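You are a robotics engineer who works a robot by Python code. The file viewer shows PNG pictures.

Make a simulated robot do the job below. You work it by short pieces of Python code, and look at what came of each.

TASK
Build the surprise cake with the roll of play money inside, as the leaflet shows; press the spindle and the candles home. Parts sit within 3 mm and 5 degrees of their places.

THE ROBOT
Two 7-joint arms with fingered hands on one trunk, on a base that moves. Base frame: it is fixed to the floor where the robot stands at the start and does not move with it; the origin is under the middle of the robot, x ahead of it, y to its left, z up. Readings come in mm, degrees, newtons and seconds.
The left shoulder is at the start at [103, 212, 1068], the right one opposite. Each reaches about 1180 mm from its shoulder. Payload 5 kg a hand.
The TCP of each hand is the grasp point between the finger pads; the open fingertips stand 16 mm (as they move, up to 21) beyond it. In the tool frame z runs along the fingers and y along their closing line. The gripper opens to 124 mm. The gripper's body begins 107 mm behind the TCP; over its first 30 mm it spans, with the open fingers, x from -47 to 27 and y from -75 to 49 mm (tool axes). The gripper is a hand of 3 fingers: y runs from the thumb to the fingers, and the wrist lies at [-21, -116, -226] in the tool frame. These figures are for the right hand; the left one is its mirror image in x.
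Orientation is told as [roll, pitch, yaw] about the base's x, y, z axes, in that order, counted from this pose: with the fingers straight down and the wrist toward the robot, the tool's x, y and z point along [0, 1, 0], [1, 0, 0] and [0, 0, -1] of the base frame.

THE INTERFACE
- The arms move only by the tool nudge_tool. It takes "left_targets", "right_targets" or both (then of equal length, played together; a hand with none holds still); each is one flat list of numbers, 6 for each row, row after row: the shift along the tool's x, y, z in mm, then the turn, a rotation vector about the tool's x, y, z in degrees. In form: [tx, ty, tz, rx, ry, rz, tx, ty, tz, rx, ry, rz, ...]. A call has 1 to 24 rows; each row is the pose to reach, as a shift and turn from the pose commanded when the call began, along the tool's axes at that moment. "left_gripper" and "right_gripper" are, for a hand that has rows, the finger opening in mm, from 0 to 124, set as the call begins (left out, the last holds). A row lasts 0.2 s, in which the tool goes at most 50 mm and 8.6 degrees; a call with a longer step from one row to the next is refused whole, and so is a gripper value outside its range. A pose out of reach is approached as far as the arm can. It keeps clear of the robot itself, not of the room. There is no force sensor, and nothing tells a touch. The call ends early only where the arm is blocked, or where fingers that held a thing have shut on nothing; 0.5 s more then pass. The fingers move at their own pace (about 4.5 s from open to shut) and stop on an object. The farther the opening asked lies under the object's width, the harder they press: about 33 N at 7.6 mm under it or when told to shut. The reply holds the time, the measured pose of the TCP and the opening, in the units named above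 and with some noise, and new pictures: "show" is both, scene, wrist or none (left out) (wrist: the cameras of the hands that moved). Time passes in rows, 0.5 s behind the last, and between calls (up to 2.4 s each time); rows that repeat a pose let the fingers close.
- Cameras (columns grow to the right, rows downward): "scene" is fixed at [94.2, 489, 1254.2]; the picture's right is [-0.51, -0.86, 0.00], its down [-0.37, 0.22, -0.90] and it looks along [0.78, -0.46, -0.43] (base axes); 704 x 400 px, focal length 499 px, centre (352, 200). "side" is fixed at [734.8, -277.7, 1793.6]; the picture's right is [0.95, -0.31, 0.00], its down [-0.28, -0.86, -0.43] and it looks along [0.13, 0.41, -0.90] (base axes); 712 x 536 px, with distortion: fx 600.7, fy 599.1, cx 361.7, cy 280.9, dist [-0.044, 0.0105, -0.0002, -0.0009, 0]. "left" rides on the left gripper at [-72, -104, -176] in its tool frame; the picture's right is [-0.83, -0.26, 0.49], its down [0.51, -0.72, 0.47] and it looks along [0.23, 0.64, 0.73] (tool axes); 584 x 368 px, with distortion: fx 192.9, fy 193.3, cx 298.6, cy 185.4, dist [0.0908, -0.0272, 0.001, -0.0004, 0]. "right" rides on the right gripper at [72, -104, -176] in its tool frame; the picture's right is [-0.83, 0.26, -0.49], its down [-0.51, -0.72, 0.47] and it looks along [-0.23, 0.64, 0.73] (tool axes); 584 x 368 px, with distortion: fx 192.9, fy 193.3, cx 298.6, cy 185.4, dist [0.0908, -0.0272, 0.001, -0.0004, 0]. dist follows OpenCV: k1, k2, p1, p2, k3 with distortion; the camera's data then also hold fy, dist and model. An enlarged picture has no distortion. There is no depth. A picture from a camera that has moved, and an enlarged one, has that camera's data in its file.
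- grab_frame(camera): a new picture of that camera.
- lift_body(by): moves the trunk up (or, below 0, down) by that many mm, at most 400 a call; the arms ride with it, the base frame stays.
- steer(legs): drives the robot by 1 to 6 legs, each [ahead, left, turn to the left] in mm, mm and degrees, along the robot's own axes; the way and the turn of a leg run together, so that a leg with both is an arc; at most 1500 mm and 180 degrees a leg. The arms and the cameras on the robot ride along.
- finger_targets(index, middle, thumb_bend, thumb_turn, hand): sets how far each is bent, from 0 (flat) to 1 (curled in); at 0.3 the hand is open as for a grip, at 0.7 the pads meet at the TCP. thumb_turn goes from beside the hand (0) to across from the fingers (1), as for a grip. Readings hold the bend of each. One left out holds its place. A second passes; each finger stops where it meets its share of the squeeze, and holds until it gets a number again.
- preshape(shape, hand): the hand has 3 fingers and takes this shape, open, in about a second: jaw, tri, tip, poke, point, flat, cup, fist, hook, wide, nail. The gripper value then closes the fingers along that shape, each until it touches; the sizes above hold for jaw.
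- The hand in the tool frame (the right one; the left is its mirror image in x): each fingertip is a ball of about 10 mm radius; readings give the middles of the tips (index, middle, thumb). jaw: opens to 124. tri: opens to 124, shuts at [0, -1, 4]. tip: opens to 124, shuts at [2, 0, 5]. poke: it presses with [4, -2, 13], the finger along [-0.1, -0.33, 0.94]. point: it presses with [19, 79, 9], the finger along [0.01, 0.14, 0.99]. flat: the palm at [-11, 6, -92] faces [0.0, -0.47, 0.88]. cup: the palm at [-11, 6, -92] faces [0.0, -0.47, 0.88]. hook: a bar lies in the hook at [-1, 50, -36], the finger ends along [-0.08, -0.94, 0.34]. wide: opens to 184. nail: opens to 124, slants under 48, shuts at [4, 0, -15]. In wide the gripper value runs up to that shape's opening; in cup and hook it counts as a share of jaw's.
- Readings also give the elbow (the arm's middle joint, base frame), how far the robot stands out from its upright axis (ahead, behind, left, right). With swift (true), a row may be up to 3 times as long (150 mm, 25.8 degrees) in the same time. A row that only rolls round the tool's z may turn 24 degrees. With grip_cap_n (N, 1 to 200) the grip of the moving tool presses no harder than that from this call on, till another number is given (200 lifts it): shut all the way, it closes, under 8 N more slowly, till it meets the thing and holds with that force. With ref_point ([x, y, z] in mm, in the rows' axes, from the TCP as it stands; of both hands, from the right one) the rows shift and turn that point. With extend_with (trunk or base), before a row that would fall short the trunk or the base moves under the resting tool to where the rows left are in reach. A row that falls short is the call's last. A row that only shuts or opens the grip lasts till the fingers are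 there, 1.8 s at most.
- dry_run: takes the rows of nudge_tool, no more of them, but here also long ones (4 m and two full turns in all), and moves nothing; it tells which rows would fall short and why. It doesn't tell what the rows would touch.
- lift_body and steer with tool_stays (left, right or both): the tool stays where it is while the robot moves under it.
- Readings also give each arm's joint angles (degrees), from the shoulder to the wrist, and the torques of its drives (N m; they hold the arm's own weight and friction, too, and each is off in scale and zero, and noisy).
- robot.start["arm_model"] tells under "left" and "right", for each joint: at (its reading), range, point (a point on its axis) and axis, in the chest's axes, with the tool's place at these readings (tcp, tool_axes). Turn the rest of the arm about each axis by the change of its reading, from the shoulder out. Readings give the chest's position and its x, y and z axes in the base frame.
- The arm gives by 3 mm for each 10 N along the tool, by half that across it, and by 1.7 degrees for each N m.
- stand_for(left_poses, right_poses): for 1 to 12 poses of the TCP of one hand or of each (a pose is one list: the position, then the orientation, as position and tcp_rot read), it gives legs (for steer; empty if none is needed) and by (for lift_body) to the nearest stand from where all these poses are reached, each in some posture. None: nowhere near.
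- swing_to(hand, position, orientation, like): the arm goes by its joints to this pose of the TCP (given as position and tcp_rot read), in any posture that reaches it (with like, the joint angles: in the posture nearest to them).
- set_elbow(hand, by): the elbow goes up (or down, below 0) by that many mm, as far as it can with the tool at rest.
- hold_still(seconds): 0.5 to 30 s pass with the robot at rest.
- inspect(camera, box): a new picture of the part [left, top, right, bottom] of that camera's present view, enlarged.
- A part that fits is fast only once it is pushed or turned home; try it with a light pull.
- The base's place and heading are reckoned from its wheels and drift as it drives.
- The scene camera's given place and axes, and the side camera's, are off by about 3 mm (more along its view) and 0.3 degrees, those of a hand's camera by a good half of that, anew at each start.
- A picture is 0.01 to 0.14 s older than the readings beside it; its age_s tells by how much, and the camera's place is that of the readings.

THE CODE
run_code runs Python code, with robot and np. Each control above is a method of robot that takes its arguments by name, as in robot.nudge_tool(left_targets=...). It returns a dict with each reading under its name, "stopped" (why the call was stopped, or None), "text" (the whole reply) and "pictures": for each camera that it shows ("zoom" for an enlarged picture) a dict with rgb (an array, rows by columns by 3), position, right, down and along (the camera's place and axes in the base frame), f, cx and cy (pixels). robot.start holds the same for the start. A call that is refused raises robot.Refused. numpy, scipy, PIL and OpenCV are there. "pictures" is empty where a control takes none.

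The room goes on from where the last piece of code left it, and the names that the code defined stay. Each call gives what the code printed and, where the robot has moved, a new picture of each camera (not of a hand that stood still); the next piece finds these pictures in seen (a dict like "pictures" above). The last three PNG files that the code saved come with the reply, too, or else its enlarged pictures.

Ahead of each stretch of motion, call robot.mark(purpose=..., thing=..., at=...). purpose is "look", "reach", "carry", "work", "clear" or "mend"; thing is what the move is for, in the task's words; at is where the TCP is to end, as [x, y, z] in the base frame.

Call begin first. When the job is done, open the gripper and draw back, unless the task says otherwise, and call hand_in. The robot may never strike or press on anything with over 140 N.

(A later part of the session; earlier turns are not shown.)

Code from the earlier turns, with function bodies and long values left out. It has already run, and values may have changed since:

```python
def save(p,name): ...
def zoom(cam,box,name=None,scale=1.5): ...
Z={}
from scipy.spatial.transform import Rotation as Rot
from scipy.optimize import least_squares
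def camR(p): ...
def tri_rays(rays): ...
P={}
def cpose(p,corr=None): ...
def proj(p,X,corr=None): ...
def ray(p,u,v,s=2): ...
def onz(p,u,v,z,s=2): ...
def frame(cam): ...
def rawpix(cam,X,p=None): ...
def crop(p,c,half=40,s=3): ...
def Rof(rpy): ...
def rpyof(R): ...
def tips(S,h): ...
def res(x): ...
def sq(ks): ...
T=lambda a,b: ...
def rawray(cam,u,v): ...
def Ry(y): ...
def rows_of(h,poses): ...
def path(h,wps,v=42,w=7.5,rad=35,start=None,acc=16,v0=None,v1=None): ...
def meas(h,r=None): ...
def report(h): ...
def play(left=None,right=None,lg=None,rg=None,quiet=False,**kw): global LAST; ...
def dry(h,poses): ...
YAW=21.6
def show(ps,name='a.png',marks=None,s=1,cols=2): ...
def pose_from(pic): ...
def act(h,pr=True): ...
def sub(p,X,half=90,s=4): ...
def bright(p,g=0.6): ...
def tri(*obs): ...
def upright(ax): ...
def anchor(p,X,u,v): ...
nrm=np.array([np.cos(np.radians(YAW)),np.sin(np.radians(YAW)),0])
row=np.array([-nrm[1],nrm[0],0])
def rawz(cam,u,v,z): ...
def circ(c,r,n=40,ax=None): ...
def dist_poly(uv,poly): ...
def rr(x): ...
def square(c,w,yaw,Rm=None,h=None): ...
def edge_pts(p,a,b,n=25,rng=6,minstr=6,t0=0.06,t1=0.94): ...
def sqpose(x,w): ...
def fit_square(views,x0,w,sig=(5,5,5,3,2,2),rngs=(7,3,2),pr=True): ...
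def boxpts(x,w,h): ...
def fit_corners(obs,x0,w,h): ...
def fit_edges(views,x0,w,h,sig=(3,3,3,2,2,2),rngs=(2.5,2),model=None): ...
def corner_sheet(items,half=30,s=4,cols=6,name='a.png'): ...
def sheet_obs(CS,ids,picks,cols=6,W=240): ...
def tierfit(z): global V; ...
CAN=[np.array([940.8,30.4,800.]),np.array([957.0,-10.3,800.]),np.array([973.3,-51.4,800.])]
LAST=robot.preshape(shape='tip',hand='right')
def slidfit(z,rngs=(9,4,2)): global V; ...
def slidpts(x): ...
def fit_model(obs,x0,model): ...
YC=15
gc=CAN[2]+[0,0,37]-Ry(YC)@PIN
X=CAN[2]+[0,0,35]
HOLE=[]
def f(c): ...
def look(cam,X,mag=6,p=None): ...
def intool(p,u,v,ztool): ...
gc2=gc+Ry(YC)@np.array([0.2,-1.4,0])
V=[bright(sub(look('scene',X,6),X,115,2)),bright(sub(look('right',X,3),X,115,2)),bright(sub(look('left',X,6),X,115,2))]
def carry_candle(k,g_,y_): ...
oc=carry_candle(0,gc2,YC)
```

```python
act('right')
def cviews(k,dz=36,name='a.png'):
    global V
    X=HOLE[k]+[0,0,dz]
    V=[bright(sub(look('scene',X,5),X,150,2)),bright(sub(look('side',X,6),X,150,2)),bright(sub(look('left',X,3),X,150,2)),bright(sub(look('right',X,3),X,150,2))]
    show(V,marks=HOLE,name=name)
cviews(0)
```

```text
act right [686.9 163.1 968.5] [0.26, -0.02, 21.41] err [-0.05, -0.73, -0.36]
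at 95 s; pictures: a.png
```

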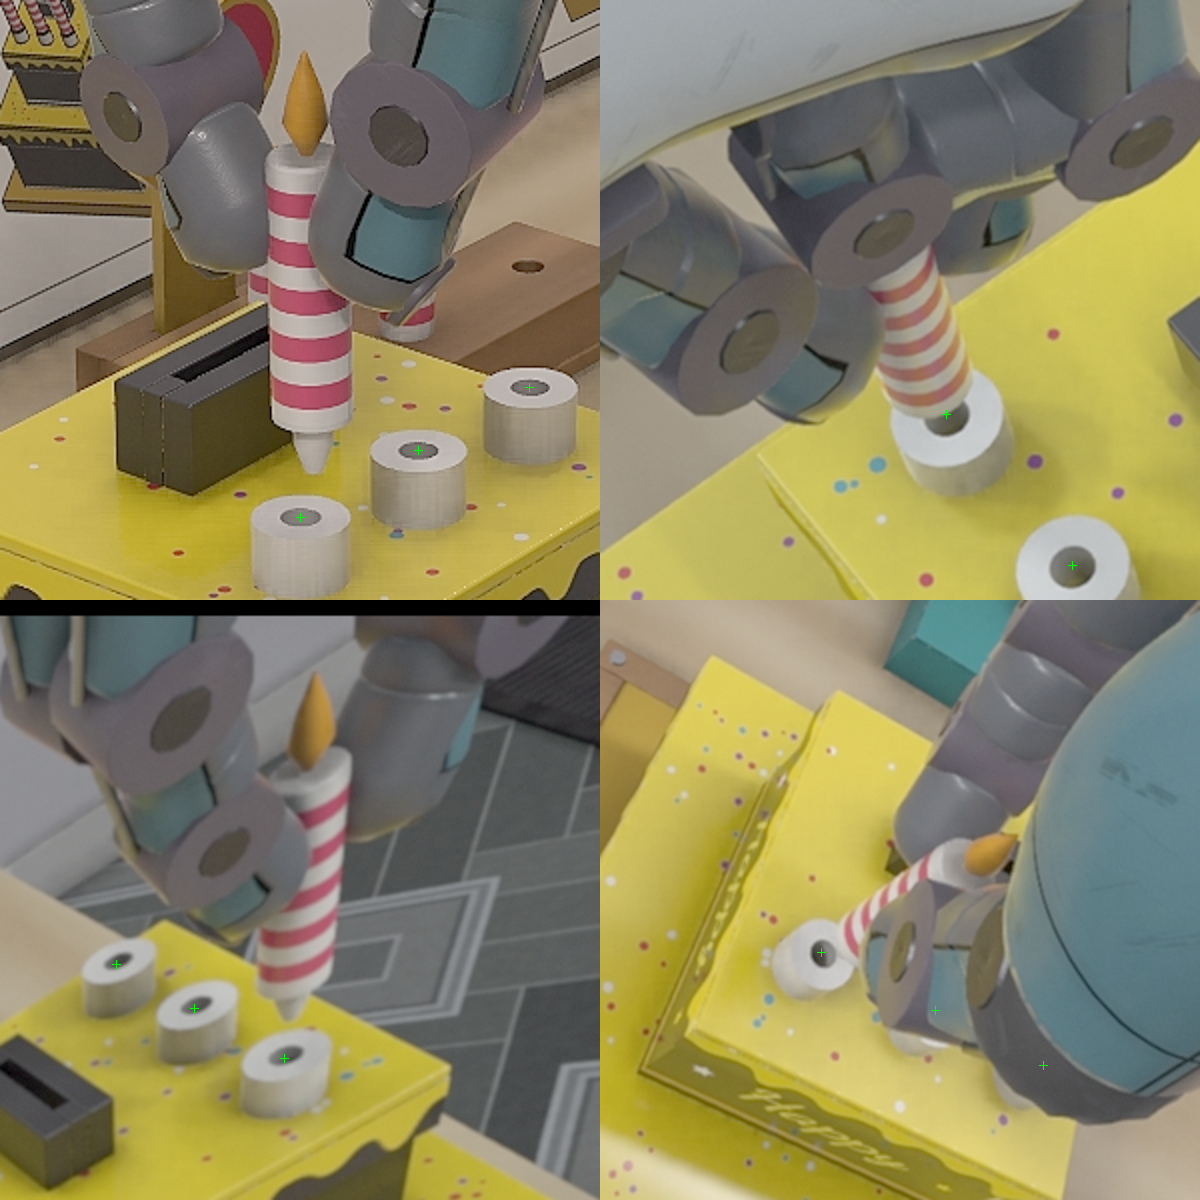

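```python
def cfit(k,holes,flame,sh,pin):
    W=[anchor(p,HOLE[k],*holes[i]) if i in holes else p for i,p in enumerate(V)]
    def f(x):
        a=Rot.from_rotvec([x[3],x[4],0],degrees=True).as_matrix()[:,2]; b=HOLE[k]+x[:3]
        return np.concatenate([(proj(W[i],b+58.6*a)-uv)*(0.4 if i==3 else 1) for i,uv in flame.items()]+[proj(W[i],b)-uv for i,uv in sh.items()]+[proj(W[i],b-x[5]*a)-uv for i,uv in pin.items()])
    s=least_squares(f,[0,0,16,0.1,0.1,8]); x=s.x; a=Rot.from_rotvec([x[3],x[4],0],degrees=True).as_matrix()[:,2]
    print('shoulder',x[:3],'tilt',x[3:5],'pin',round(x[5],1),'tip',x[:3]-x[5]*a,'grip',x[:3]+37*a,'res',s.fun)
    return x,a
x,a=cfit(0,{0:(300.5,517),2:(286.5,455.5),3:(223,353)},{0:(305,47),2:(316,69),3:(420,234)},{0:(312.5,415),1:(330,379)},{0:(313.5,470),2:(290.5,416)})
```

```text
shoulder [-0.2 -2.3 16.8] tilt [-0.3  0.8] pin 9.1 tip [-0.4 -2.3  7.6] grip [ 0.3 -2.1 53.8] res [ 1.1  0.4 -0.2  1.6 -0.6 -0.2  1.  -0.8 -2.1 -1.8  1.1 -0.9 -1.8  1.1]
at 95 s; pictures: none, as the robot has not moved
```

```python
Rc=Rot.from_rotvec([-x[3],-x[4]-0.15,0],degrees=True).as_matrix()@Ry(YAW)
oc2=oc-(x[:3]+37*a)*[1,1,0]
play(right=[(oc2-[0,0,z],Rc) for z in(2.5,5)])
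```

```text
right t 95.8 pos [686.  164.6 963.1] rot [0.0, -0.9, 21.3] err [-0.72, -1.31, -0.78] w 9.0 tips [[3.2, 12.5, 5.4], [-13.3, -2.6, -71.9], [0.0, -13.6, 2.5]] stop None
at 96 s; pictures: scene, right, side
```

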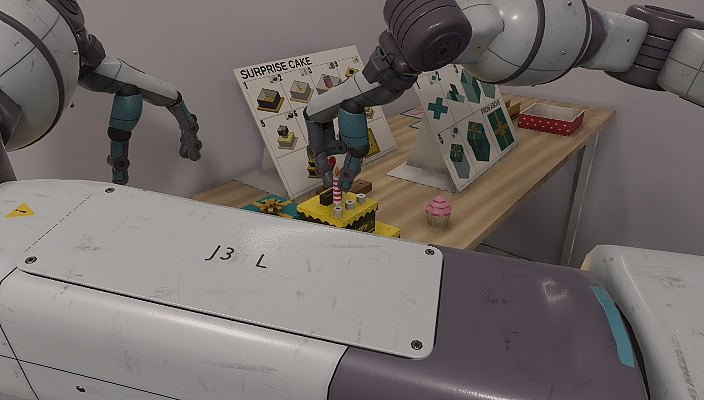

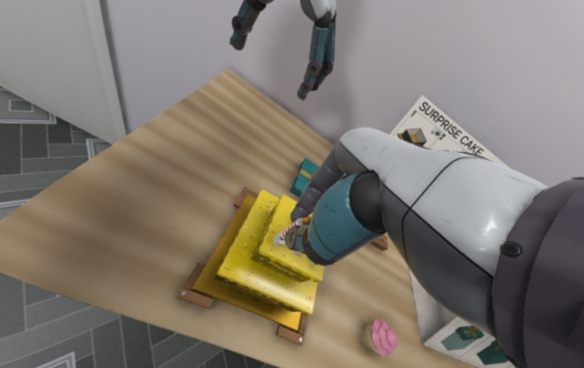

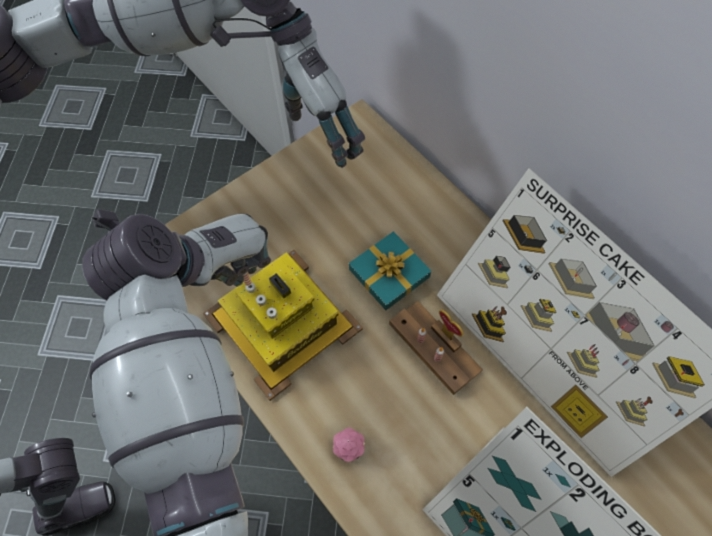

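```python
def pinviews(k,dz=6,half=55,s=4):
    global V
    X=HOLE[k]+[0,0,dz]
    V=[bright(sub(look('scene',X,6),X,half,s)),bright(sub(look('side',X,6),X,half,s)),bright(sub(look('left',X,4),X,half,s))]
    show(V,marks=[HOLE[k],np.array([HOLE[k],HOLE[k]+[0,0,3]])],cols=3)
pinviews(0)
```

```text
at 96 s; pictures: a.png
```

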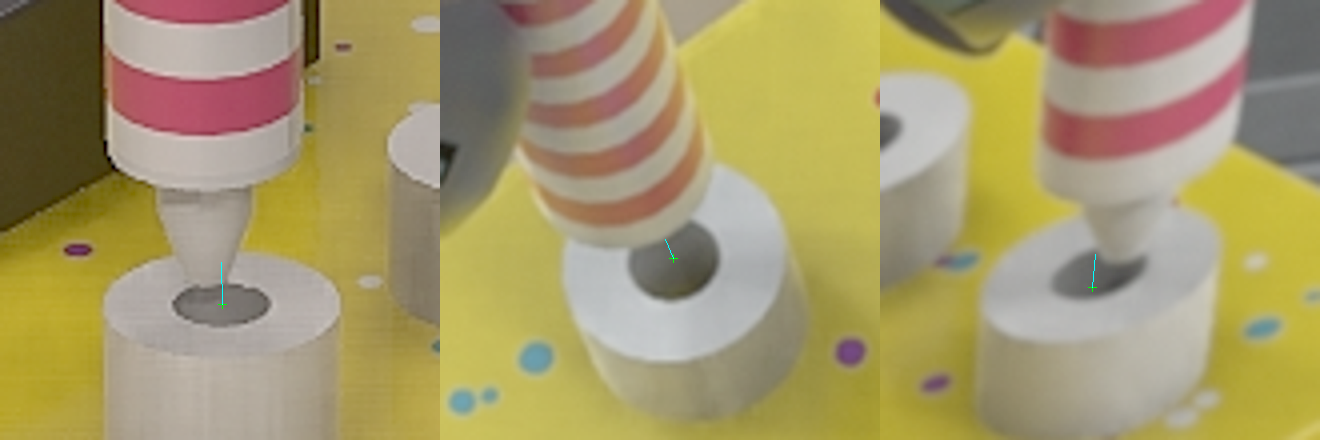

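```python
def pinfit(k,holes,pin,sh):
    W=[anchor(p,HOLE[k],*holes[i]) if i in holes else p for i,p in enumerate(V)]
    s=least_squares(lambda x: np.concatenate([proj(W[i],HOLE[k]+x)-uv for i,uv in pin.items()]+[(proj(W[i],HOLE[k]+x+[0,0,9])-uv)*.5 for i,uv in sh.items()]),[0,0,2.]); print('tip',np.round(s.x,2).tolist(),s.fun); return s.x
d=pinfit(0,{0:(222,304),1:(234,258),2:(219,273)},{0:(207,277),2:(243,252)},{1:(178,163)})
```

```text
tip [-1.04, 1.74, 2.76] [-1.5  0.6  1.  -1.5  2.6  1.7]
at 96 s; pictures: none, as the robot has not moved
```

```python
oc3=oc2-0.75*d*[1,1,0]
play(right=[(oc3-[0,0,z],Rc) for z in(6,7)])
```

```text
right t 96.5 pos [687.4 162.9 961.4] rot [0.0, -0.9, 21.3] err [-0.11, -1.7, -0.48] w 8.0 tips [[4.2, 12.7, 4.5], [-13.3, -2.6, -71.9], [0.4, -11.6, 3.9]] stop None
at 96 s; pictures: scene, side
```

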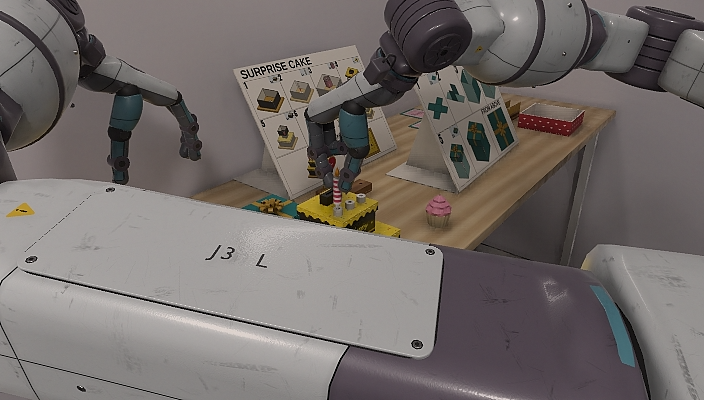

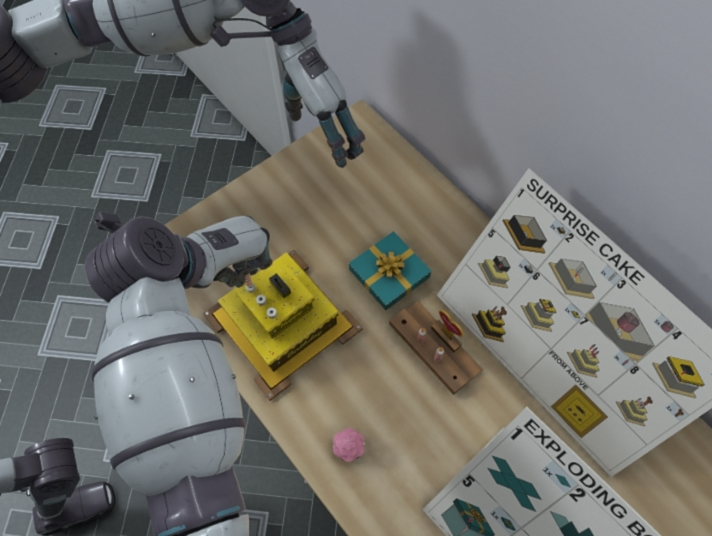

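```python
pinviews(0)
```

```text
at 96 s; pictures: a.png
```

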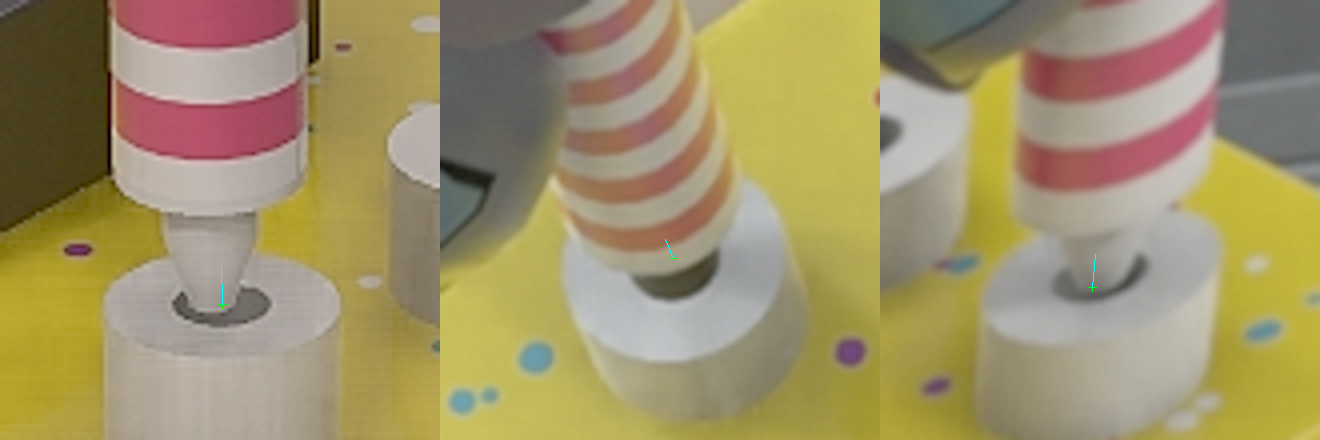

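```python
oc4=oc3+[-0.3,-0.45,0]
robot.mark(purpose='work',thing='candle',at=(oc4-[0,0,17]).tolist())
play(right=[(oc4-[0,0,z],Rc) for z in(9,11.5,14,16.5,18.5)]); print(LAST['right_joint torques'])
def seatviews(k):
    global V
    X=HOLE[k]+[0,0,27]
    V=[bright(sub(look('scene',X,5),X,115,2)),bright(sub(look('side',X,5),X,115,2)),bright(sub(look('left',X,3),X,115,2))]
    show(V,marks=[HOLE[k],HOLE[k]+[0,0,58.6]]+HOLE,cols=3)
seatviews(0)
```

```text
right t 97.7 pos [686.2 164.3 952.2] rot [0.0, -1.2, 21.3] err [-1.01, 0.15, 1.82] w 8.0 tips [[4.2, 12.7, 4.5], [-13.3, -2.6, -71.9], [0.4, -11.6, 3.9]] stop None
[41.62, -0.83, 17.73, -2.94, -0.58, -0.12, 0.29]
at 98 s; pictures: scene, right, side, a.png
```

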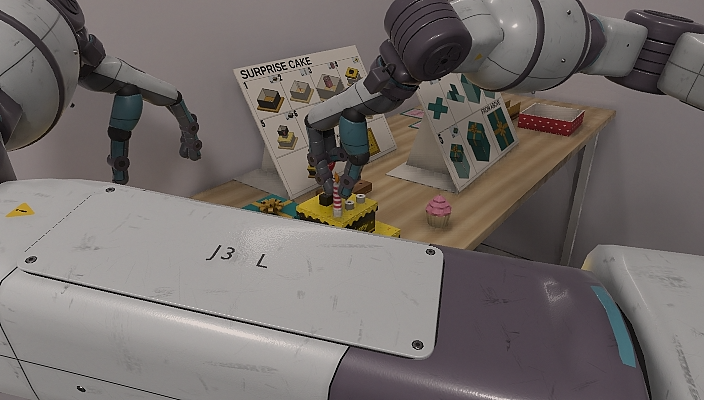

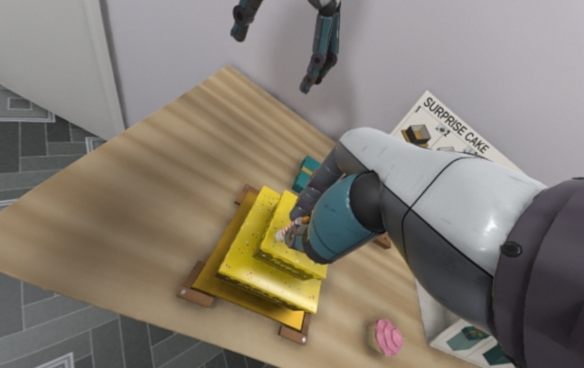

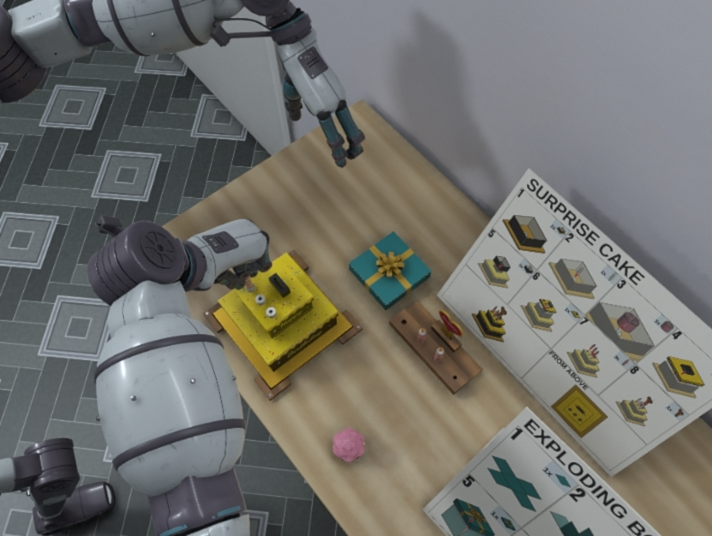

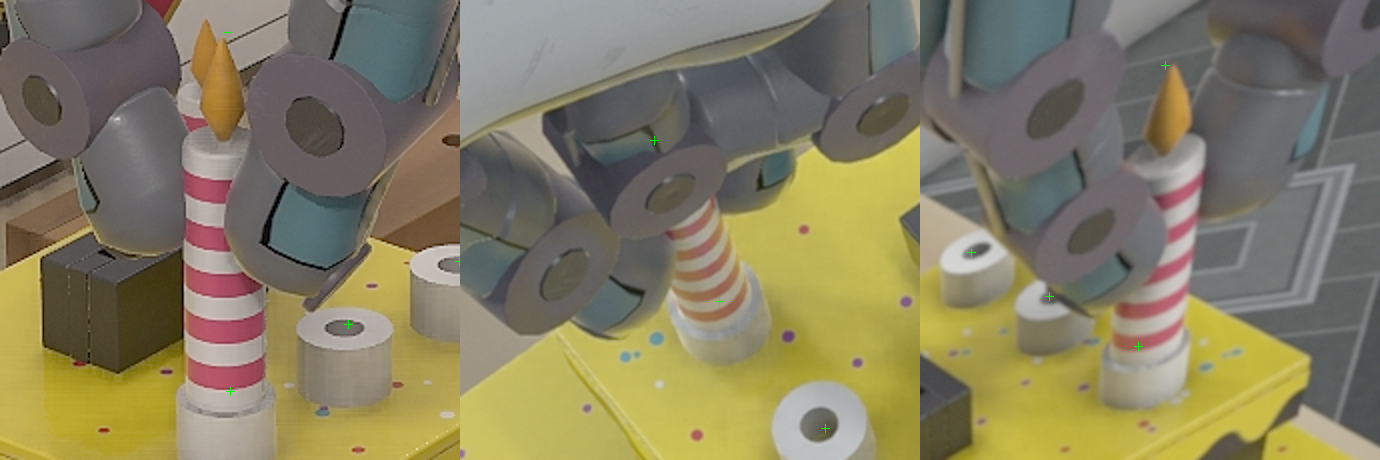

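```python
def press_pull(k,o,Rc,zn,press=6,pull=2.2):
    X=HOLE[k]+[0,0,2]
    play(right=[(o-[0,0,zn+press*f],Rc) for f in(0.7,1,1)]); print(LAST['right_joint torques'])
    a=bright(sub(look('scene',X,6),X,110,3))
    play(right=[(o-[0,0,zn+z],Rc) for z in(1,-pull,-pull)]); print(LAST['right_joint torques'])
    b=bright(sub(look('scene',X,6),X,110,3))
    show([a,b],marks=HOLE+[HOLE[k]-[0,0,10]])
press_pull(0,oc4,Rc,16.4)
```

```text
right t 98.4 pos [686.3 164.3 951.7] rot [0.2, -1.3, 21.5] err [-0.91, 0.15, 5.22] w 8.1 tips [[4.2, 12.7, 4.5], [-13.3, -2.6, -71.9], [0.4, -11.6, 3.9]] stop None
[38.03, -0.04, 14.93, -2.53, -0.24, 0.23, 0.25]
right t 99.1 pos [686.3 164.4 955. ] rot [-0.1, -0.9, 21.5] err [-0.91, 0.25, 0.32] w 8.5 tips [[4.2, 12.7, 4.5], [-13.3, -2.6, -71.9], [0.4, -11.6, 3.9]] stop None
[43.83, -1.3, 20.54, -2.83, -1.1, -0.52, 0.42]
at 99 s; pictures: scene, right, side, a.png
```

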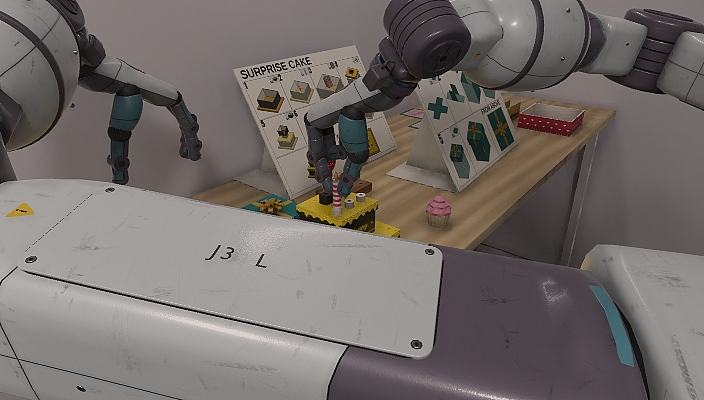

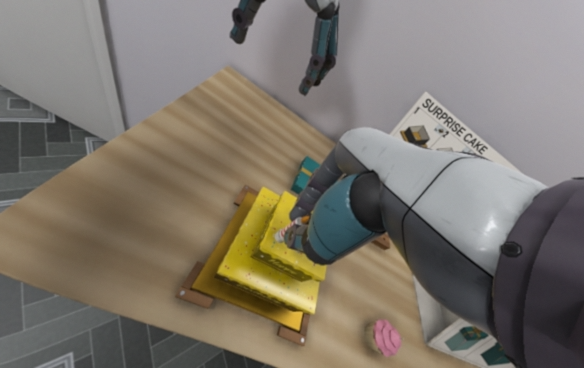

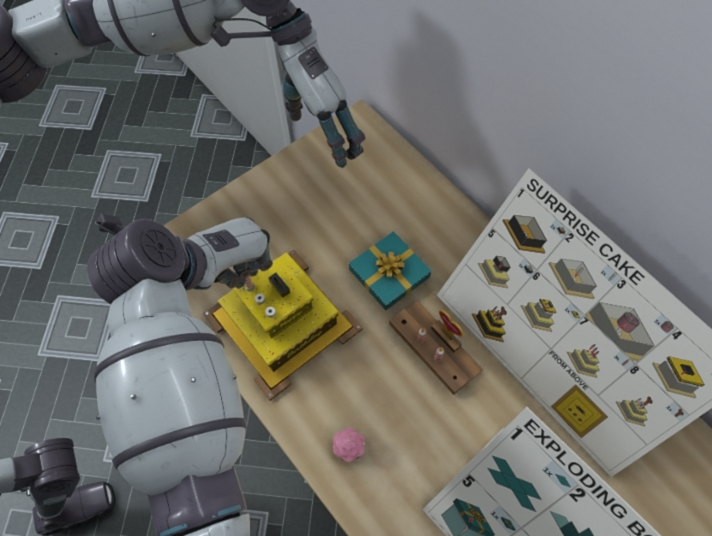

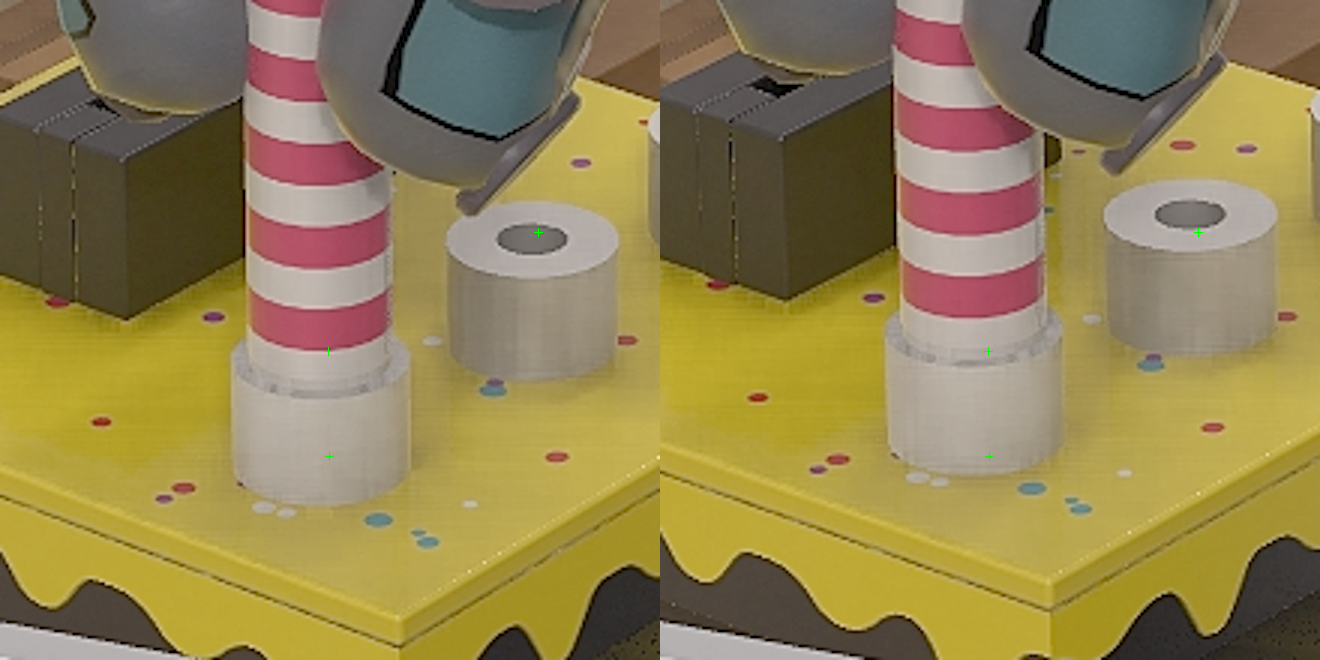

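```python
def onplane(p,u,v,X0,nv,s=2):
    o,d=ray(p,u,v,s); return o+d*((X0-o)@nv)/(d@nv)
HN=P['hnotch']
for nm,uv in dict(left=(464,222),right=(658,140),topL=(524,133),topR=(618,92),notch=(560,148),stemL=(525,400),stemR=(607,400),stemLback=(513,395)).items():
    q=onplane(Z['c_rack'],*uv,HN,nrm)-HN; print(nm,round(q@row,1),round(q[2]+HN[2],1))
YC=-28.4
print(Ry(YC).T@(HN-28*row-CAN[1]),Ry(YC).T@(CAN[0]-CAN[1]))
PIN=np.array([1.2,1.6,0])
def release_and_reach(o,Rc,zn,gc,YC,thing):
    robot.mark(purpose='clear',thing='candle',at=(o+[0,0,40]).tolist())
    n0=o-[0,0,zn+0.5]
    play(right=[(n0,Rc)],quiet=True)
    play(right=[(n0,Rc)],rg=25,quiet=True)
    robot.mark(purpose='reach',thing=thing,at=gc.tolist())
    t_=path('right',[(n0+[0,0,70],Rc),(gc+[-12,8,150],YC),(gc+[0,0,70],YC),(gc,YC)],rad=[22,50,20],v=40,v0=10,v1=7); print(len(t_))
    play(right=t_)
gc=CAN[1]+[0,0,37]-Ry(YC)@PIN
release_and_reach(oc4,Rc,16.4,gc,YC,'candle')
```

```text
left 28.0 858.4
right -28.3 857.5
topL 10.7 870.7
topR -16.6 870.8
notch 0.5 864.6
stemL 12.1 816.9
stemR -12.0 808.6
stemLback 15.5 819.1
[ 27.   30.9 -60.3] [ 28.1 -33.6   0. ]
17
right t 105.1 pos [955.4 -11.7 835.8] rot [-0.1, -0.1, -28.4] err [0.38, -1.11, -1.2] w 24.9 tips [[1.7, 23.0, 4.7], [-13.7, -4.3, -57.2], [-0.3, -23.7, 2.2]] stop None
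at 105 s; pictures: scene, right, side
```

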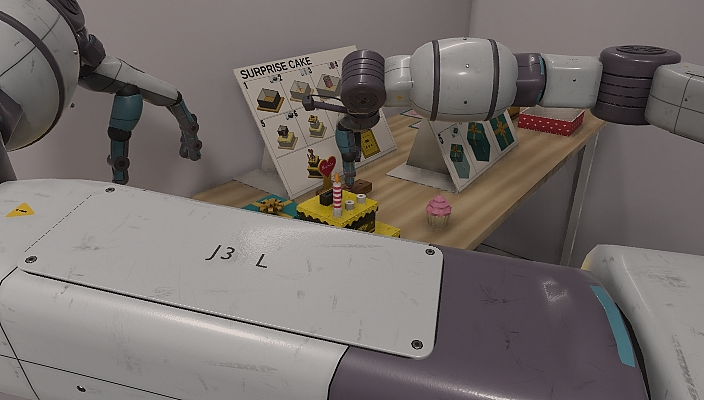

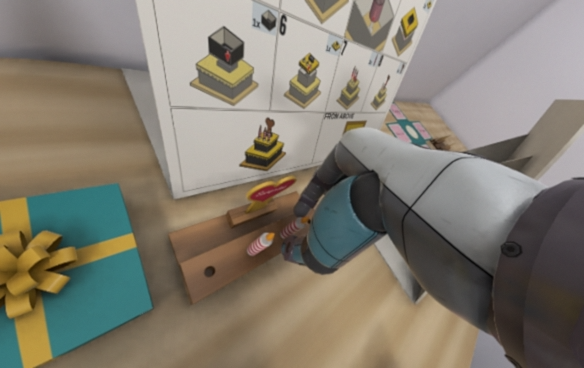

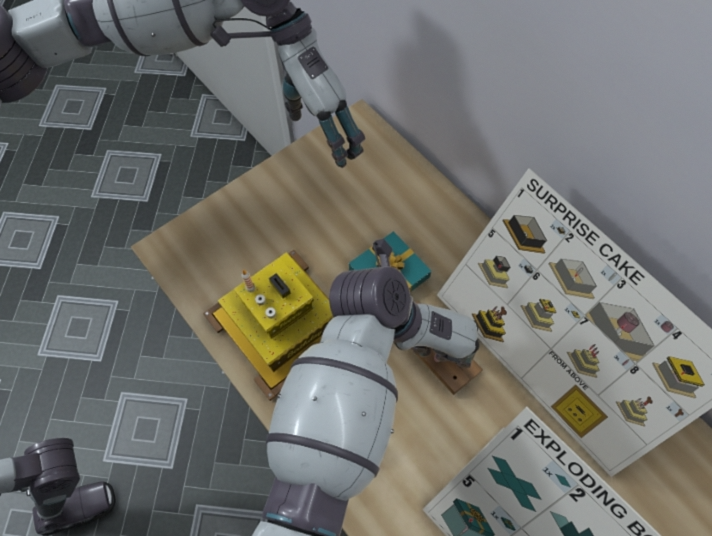

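```python
act('right')
def rackviews(j,name='b.png'):
    global V
    X=CAN[j]+[0,0,35]
    V=[bright(sub(look('scene',X,6),X,115,2)),bright(sub(look('right',X,3),X,115,2)),bright(sub(look('left',X,6),X,115,2))]
    show(V,marks=list(tips(LAST,'right'))+[P['f%d'%(j+1)],CAN[j]],cols=3,name=name)
rackviews(1)
CS=corner_sheet([('side',HOLE[1]),('side',HOLE[2]),('scene',HOLE[1]),('scene',HOLE[2]),('side',HOLE[0]+[0,0,58.6]),('scene',HOLE[0]+[0,0,58.6])])
```

```text
act right [956.4 -10.3 836.3] [0.08, -0.17, -28.3] err [1.41, 0.28, -0.71]
at 105 s; pictures: b.png, a.png
```

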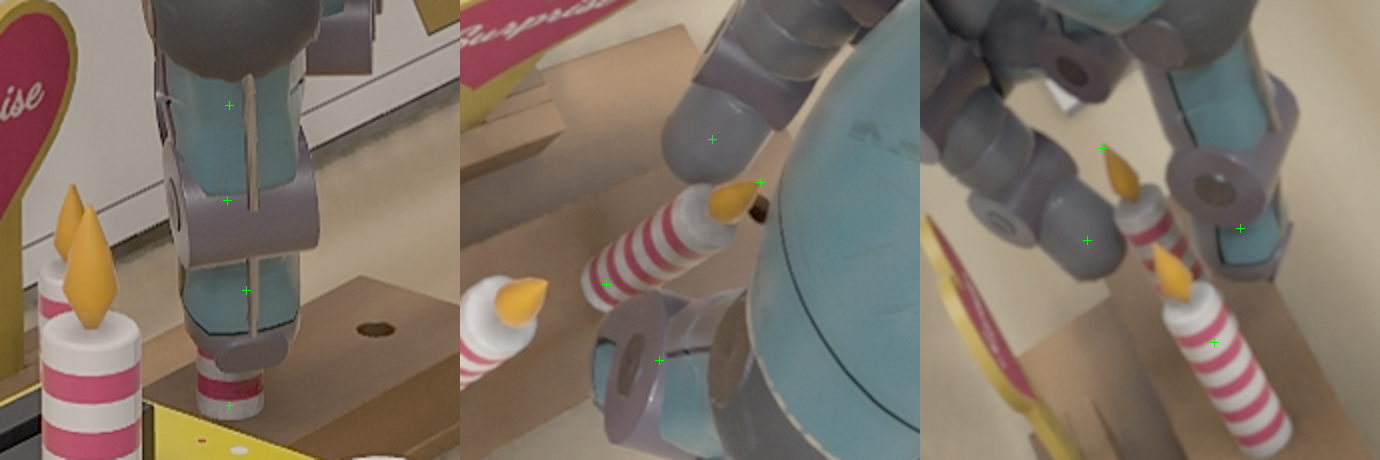

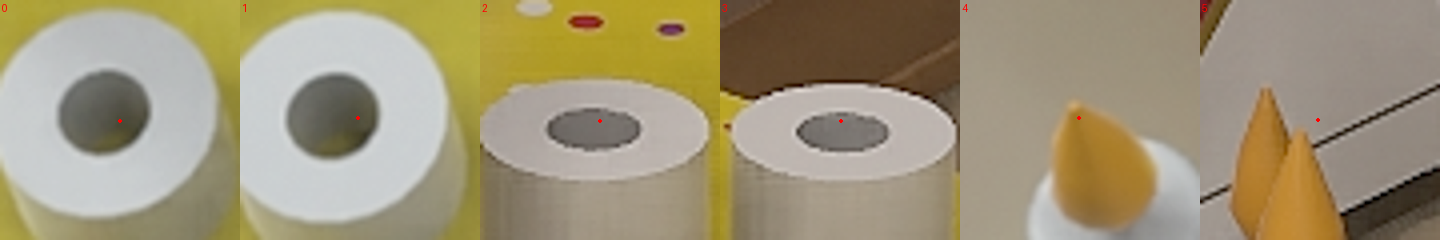

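```python
HOLE[1],e=tri((CS[0],104,112),(CS[2],594-480,129)); print(HOLE[1],e)
HOLE[2],e=tri((CS[1],333-240,116),(CS[3],842-720,132)); print(HOLE[2],e)
ft,e=tri((CS[4],1074-960,102),(CS[5],1301-1200,129)); HOLE[0]=2*HOLE[1]-HOLE[2]; print(ft,e,HOLE[0], np.degrees(np.arctan2(*(HOLE[1]-HOLE[2])[[1,0]]))-90)
print('flame in tool',intool(V[1],300,181,-22.5),'base',intool(V[1],147,285,36.2),'index',intool(V[1],252,134,4.8))
o,d=ray(V[0],241,296,1); o2_,d2=ray(V[0],231,406,1)
th=onplane(V[0],241,296,CAN[1]-24*Ry(YC)[:,1],Ry(YC)[:,1],1); cb=onplane(V[0],231,406,CAN[1],Ry(YC)[:,1],1); print('thumb-candle',Ry(YC).T@(th-cb))
```

```text
[697.7 138.7 916. ] [0. 0.]
[707.9 111.6 915.9] [0.1 0.1]
[687.5 166.  974.3] [0. 0.] [687.5 165.9 916. ] 20.53928317583366
flame in tool [  0.5   0.8 -22.5] base [ 0.2  0.5 36.2] index [ 0.6 23.6  4.8]
thumb-candle [ -1.  -24.  -32.3]
at 105 s; pictures: none, as the robot has not moved
```

```python
gc2=gc+Ry(YC)@np.array([0.3,0,0])
play(right=[(gc2,YC)]*5,rg=0,grip_cap_n=20)
assert 6.5<LAST['right_width']<12.5
oc=carry_candle(1,gc2,YC)
```

```text
right t 107.5 pos [955.  -12.  837.3] rot [-0.1, -0.1, -28.4] err [-0.16, -1.67, 0.3] w 5.5 tips [[2.8, 10.9, 5.9], [-12.7, -3.0, -71.1], [2.1, -15.6, 3.8]] stop None
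Traceback (most recent call last):
  File "code91", line 4, in <module>
    assert 6.5<LAST['right_width']<12.5
           ^^^^^^^^^^^^^^^^^^^^^^^^^^^^
AssertionError
at 107 s; pictures: scene, right, side
```

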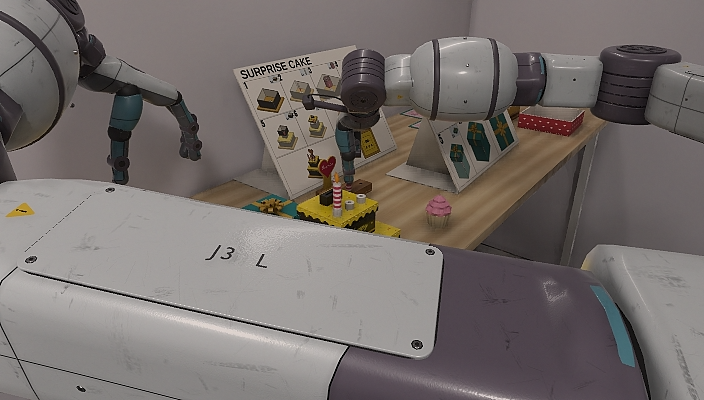

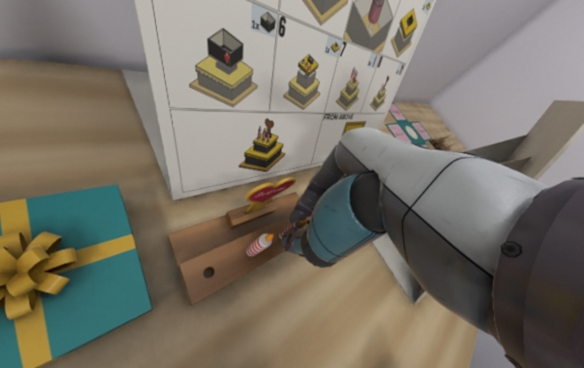

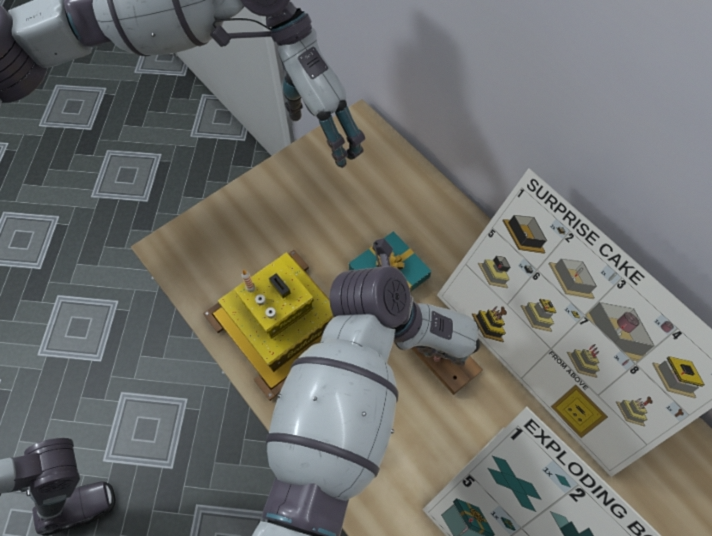

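```python
act('right'); cviews(1)
```

```text
act right [955.1 -10.8 836.1] [0.07, -0.18, -28.3] err [-0.03, -0.46, -0.86]
at 107 s; pictures: a.png
```

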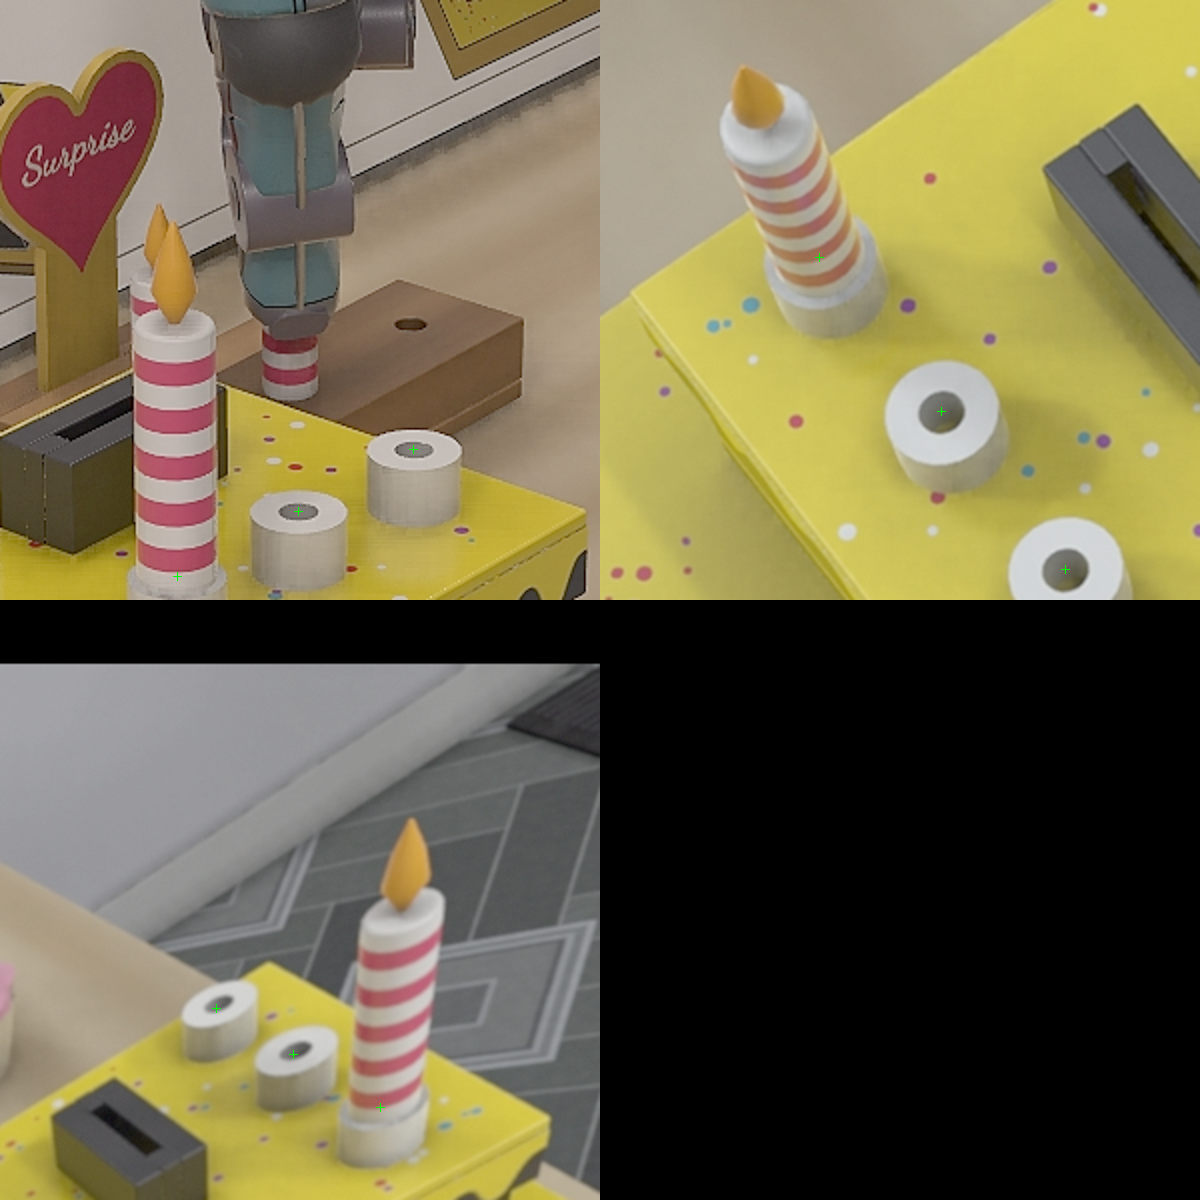

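```python
rackviews(1)
```

```text
at 107 s; pictures: b.png
```

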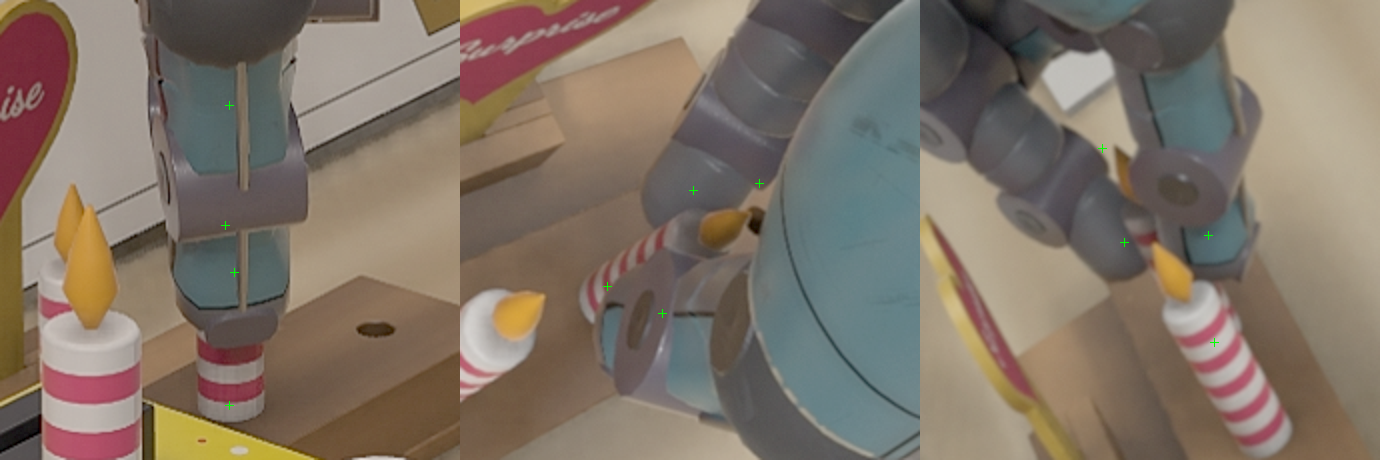

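```python
ft=intool(V[1],288,209,-22.3); fb=intool(V[1],145,296,36.4); print(ft,fb)
def carry_candle2(k,g_,y_,ft,fb,h=15.5):
    a=Ry(YAW)@(ft-fb); a/=np.linalg.norm(a); Rc=upright(a)@Ry(YAW); print(rpyof(Rc))
    oc=HOLE[k]+[0,0,h]-Rc@fb+[0,1.0,0]
    robot.mark(purpose='carry',thing='candle',at=(oc-[0,0,h]).tolist())
    t_=path('right',[(g_+[0,0,60],y_),(g_+[-25,10,175],y_+(YAW-y_)*0.35),(oc+[0,0,50],Rc),(oc,Rc)],rad=[25,50,24],v=40,v0=6,v1=7); print(len(t_))
    play(right=t_); return oc,Rc
oc,Rc=carry_candle2(1,gc2,YC,ft,fb)
```

```text
[  2.   -3.9 -22.3] [ 1.  -0.6 36.4]
[ 1.   3.2 21.6]
18
right t 111.5 pos [698.6 141.  968.4] rot [1.0, 3.1, 21.6] err [-2.17, 1.84, 0.66] w 6.5 tips [[3.8, 11.5, 5.0], [-13.2, -1.8, -71.1], [1.1, -15.7, 2.9]] stop None
at 112 s; pictures: scene, right, side
```

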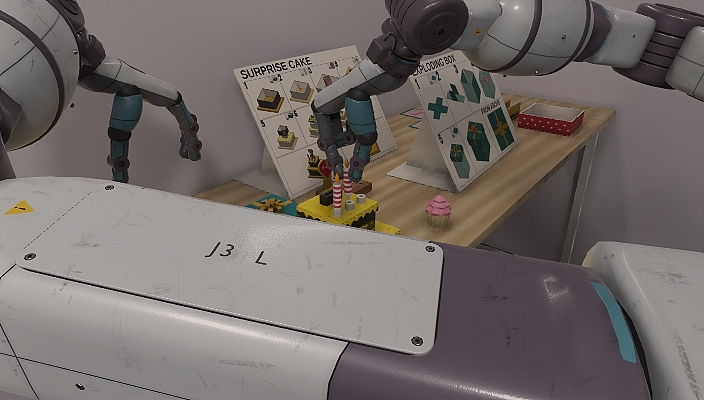

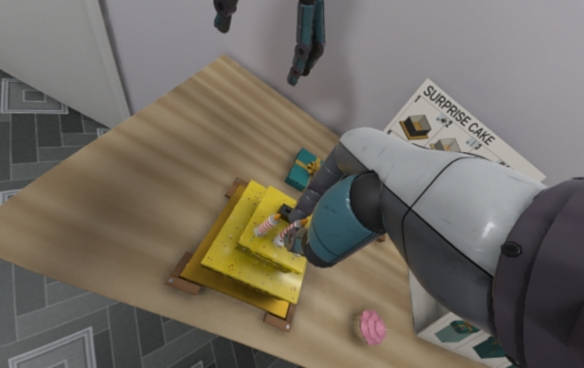

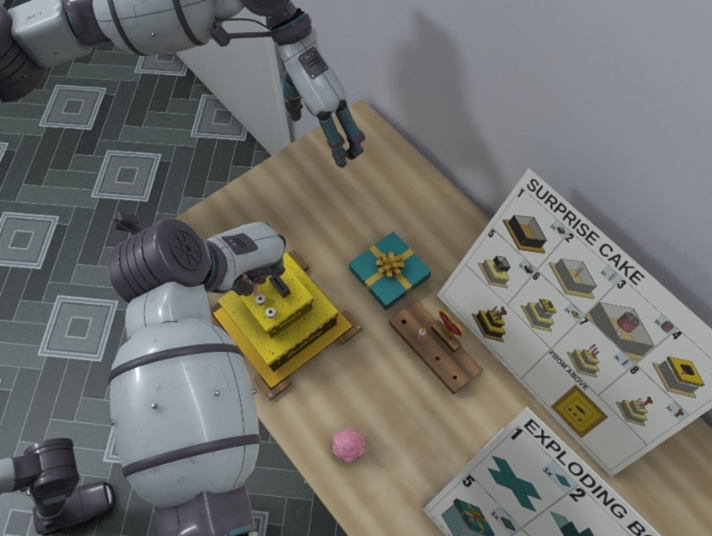

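```python
act('right'); cviews(1)
```

```text
act right [700.6 144.  967.8] [1.14, 3.2, 21.58] err [-0.19, 4.88, 0.03]
at 112 s; pictures: a.png
```

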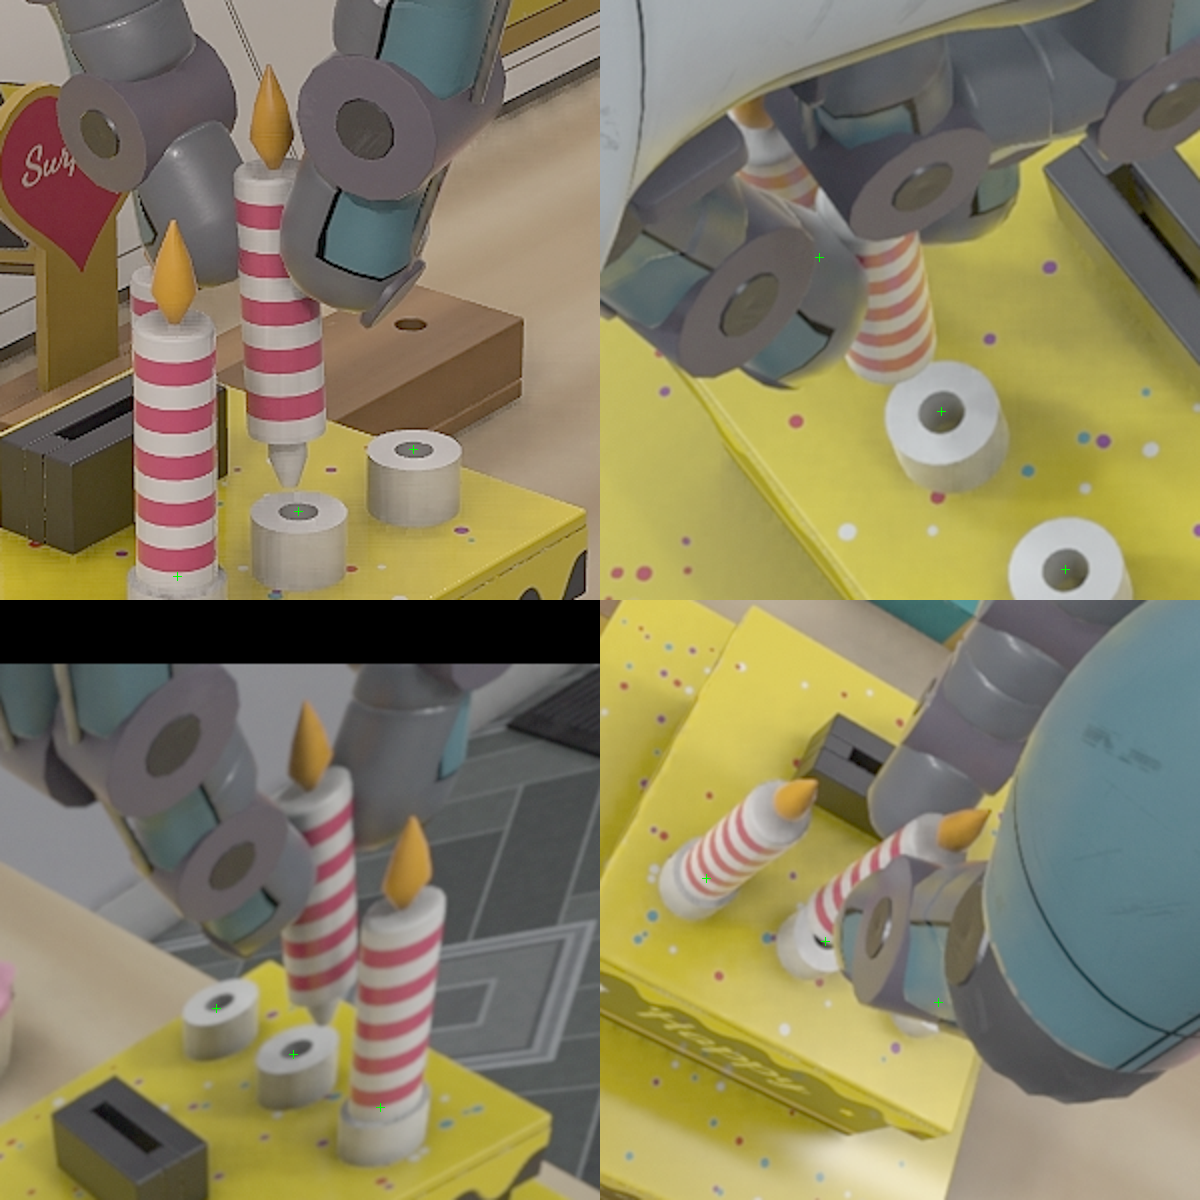

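```python
x,a=cfit(1,{0:(298.5,511),2:(298,447.5),3:(224,337)},{0:(269,62),2:(306,99),3:(393,211)},{0:(287,426),1:(292,345)},{0:(289.5,483),2:(324,421)})
print(intool(V[3],393,211,-22.3))
```

```text
shoulder [-3.1  3.8 16.3] tilt [-0.5  4.7] pin 9.1 tip [-3.8  3.7  7.2] grip [-0.1  4.1 53.2] res [-0.2 -1.1 -0.2 -0.9 -0.9 -0.   0.4  2.2  1.1 -1.   0.7  0.5 -0.1 -0.7]
[ -0.2  -1.6 -22.3]
at 112 s; pictures: none, as the robot has not moved
```

```python
Rc0=Rc; Rc=Rot.from_rotvec([-x[3],-x[4]-0.15,0],degrees=True).as_matrix()@Rc
oc2=oc-(x[:3]+36.4*a)*[1,0.85,0]
play(right=path('right',[(oc2-[0,0,4],Rc)],acc=12))
```

```text
right t 112.5 pos [700.4 136.3 964.5] rot [-0.4, -1.4, 21.6] err [-0.5, 0.62, 0.76] w 6.5 tips [[3.8, 11.5, 5.0], [-13.2, -1.8, -71.1], [1.1, -15.7, 2.9]] stop None
at 112 s; pictures: scene, right, side
```

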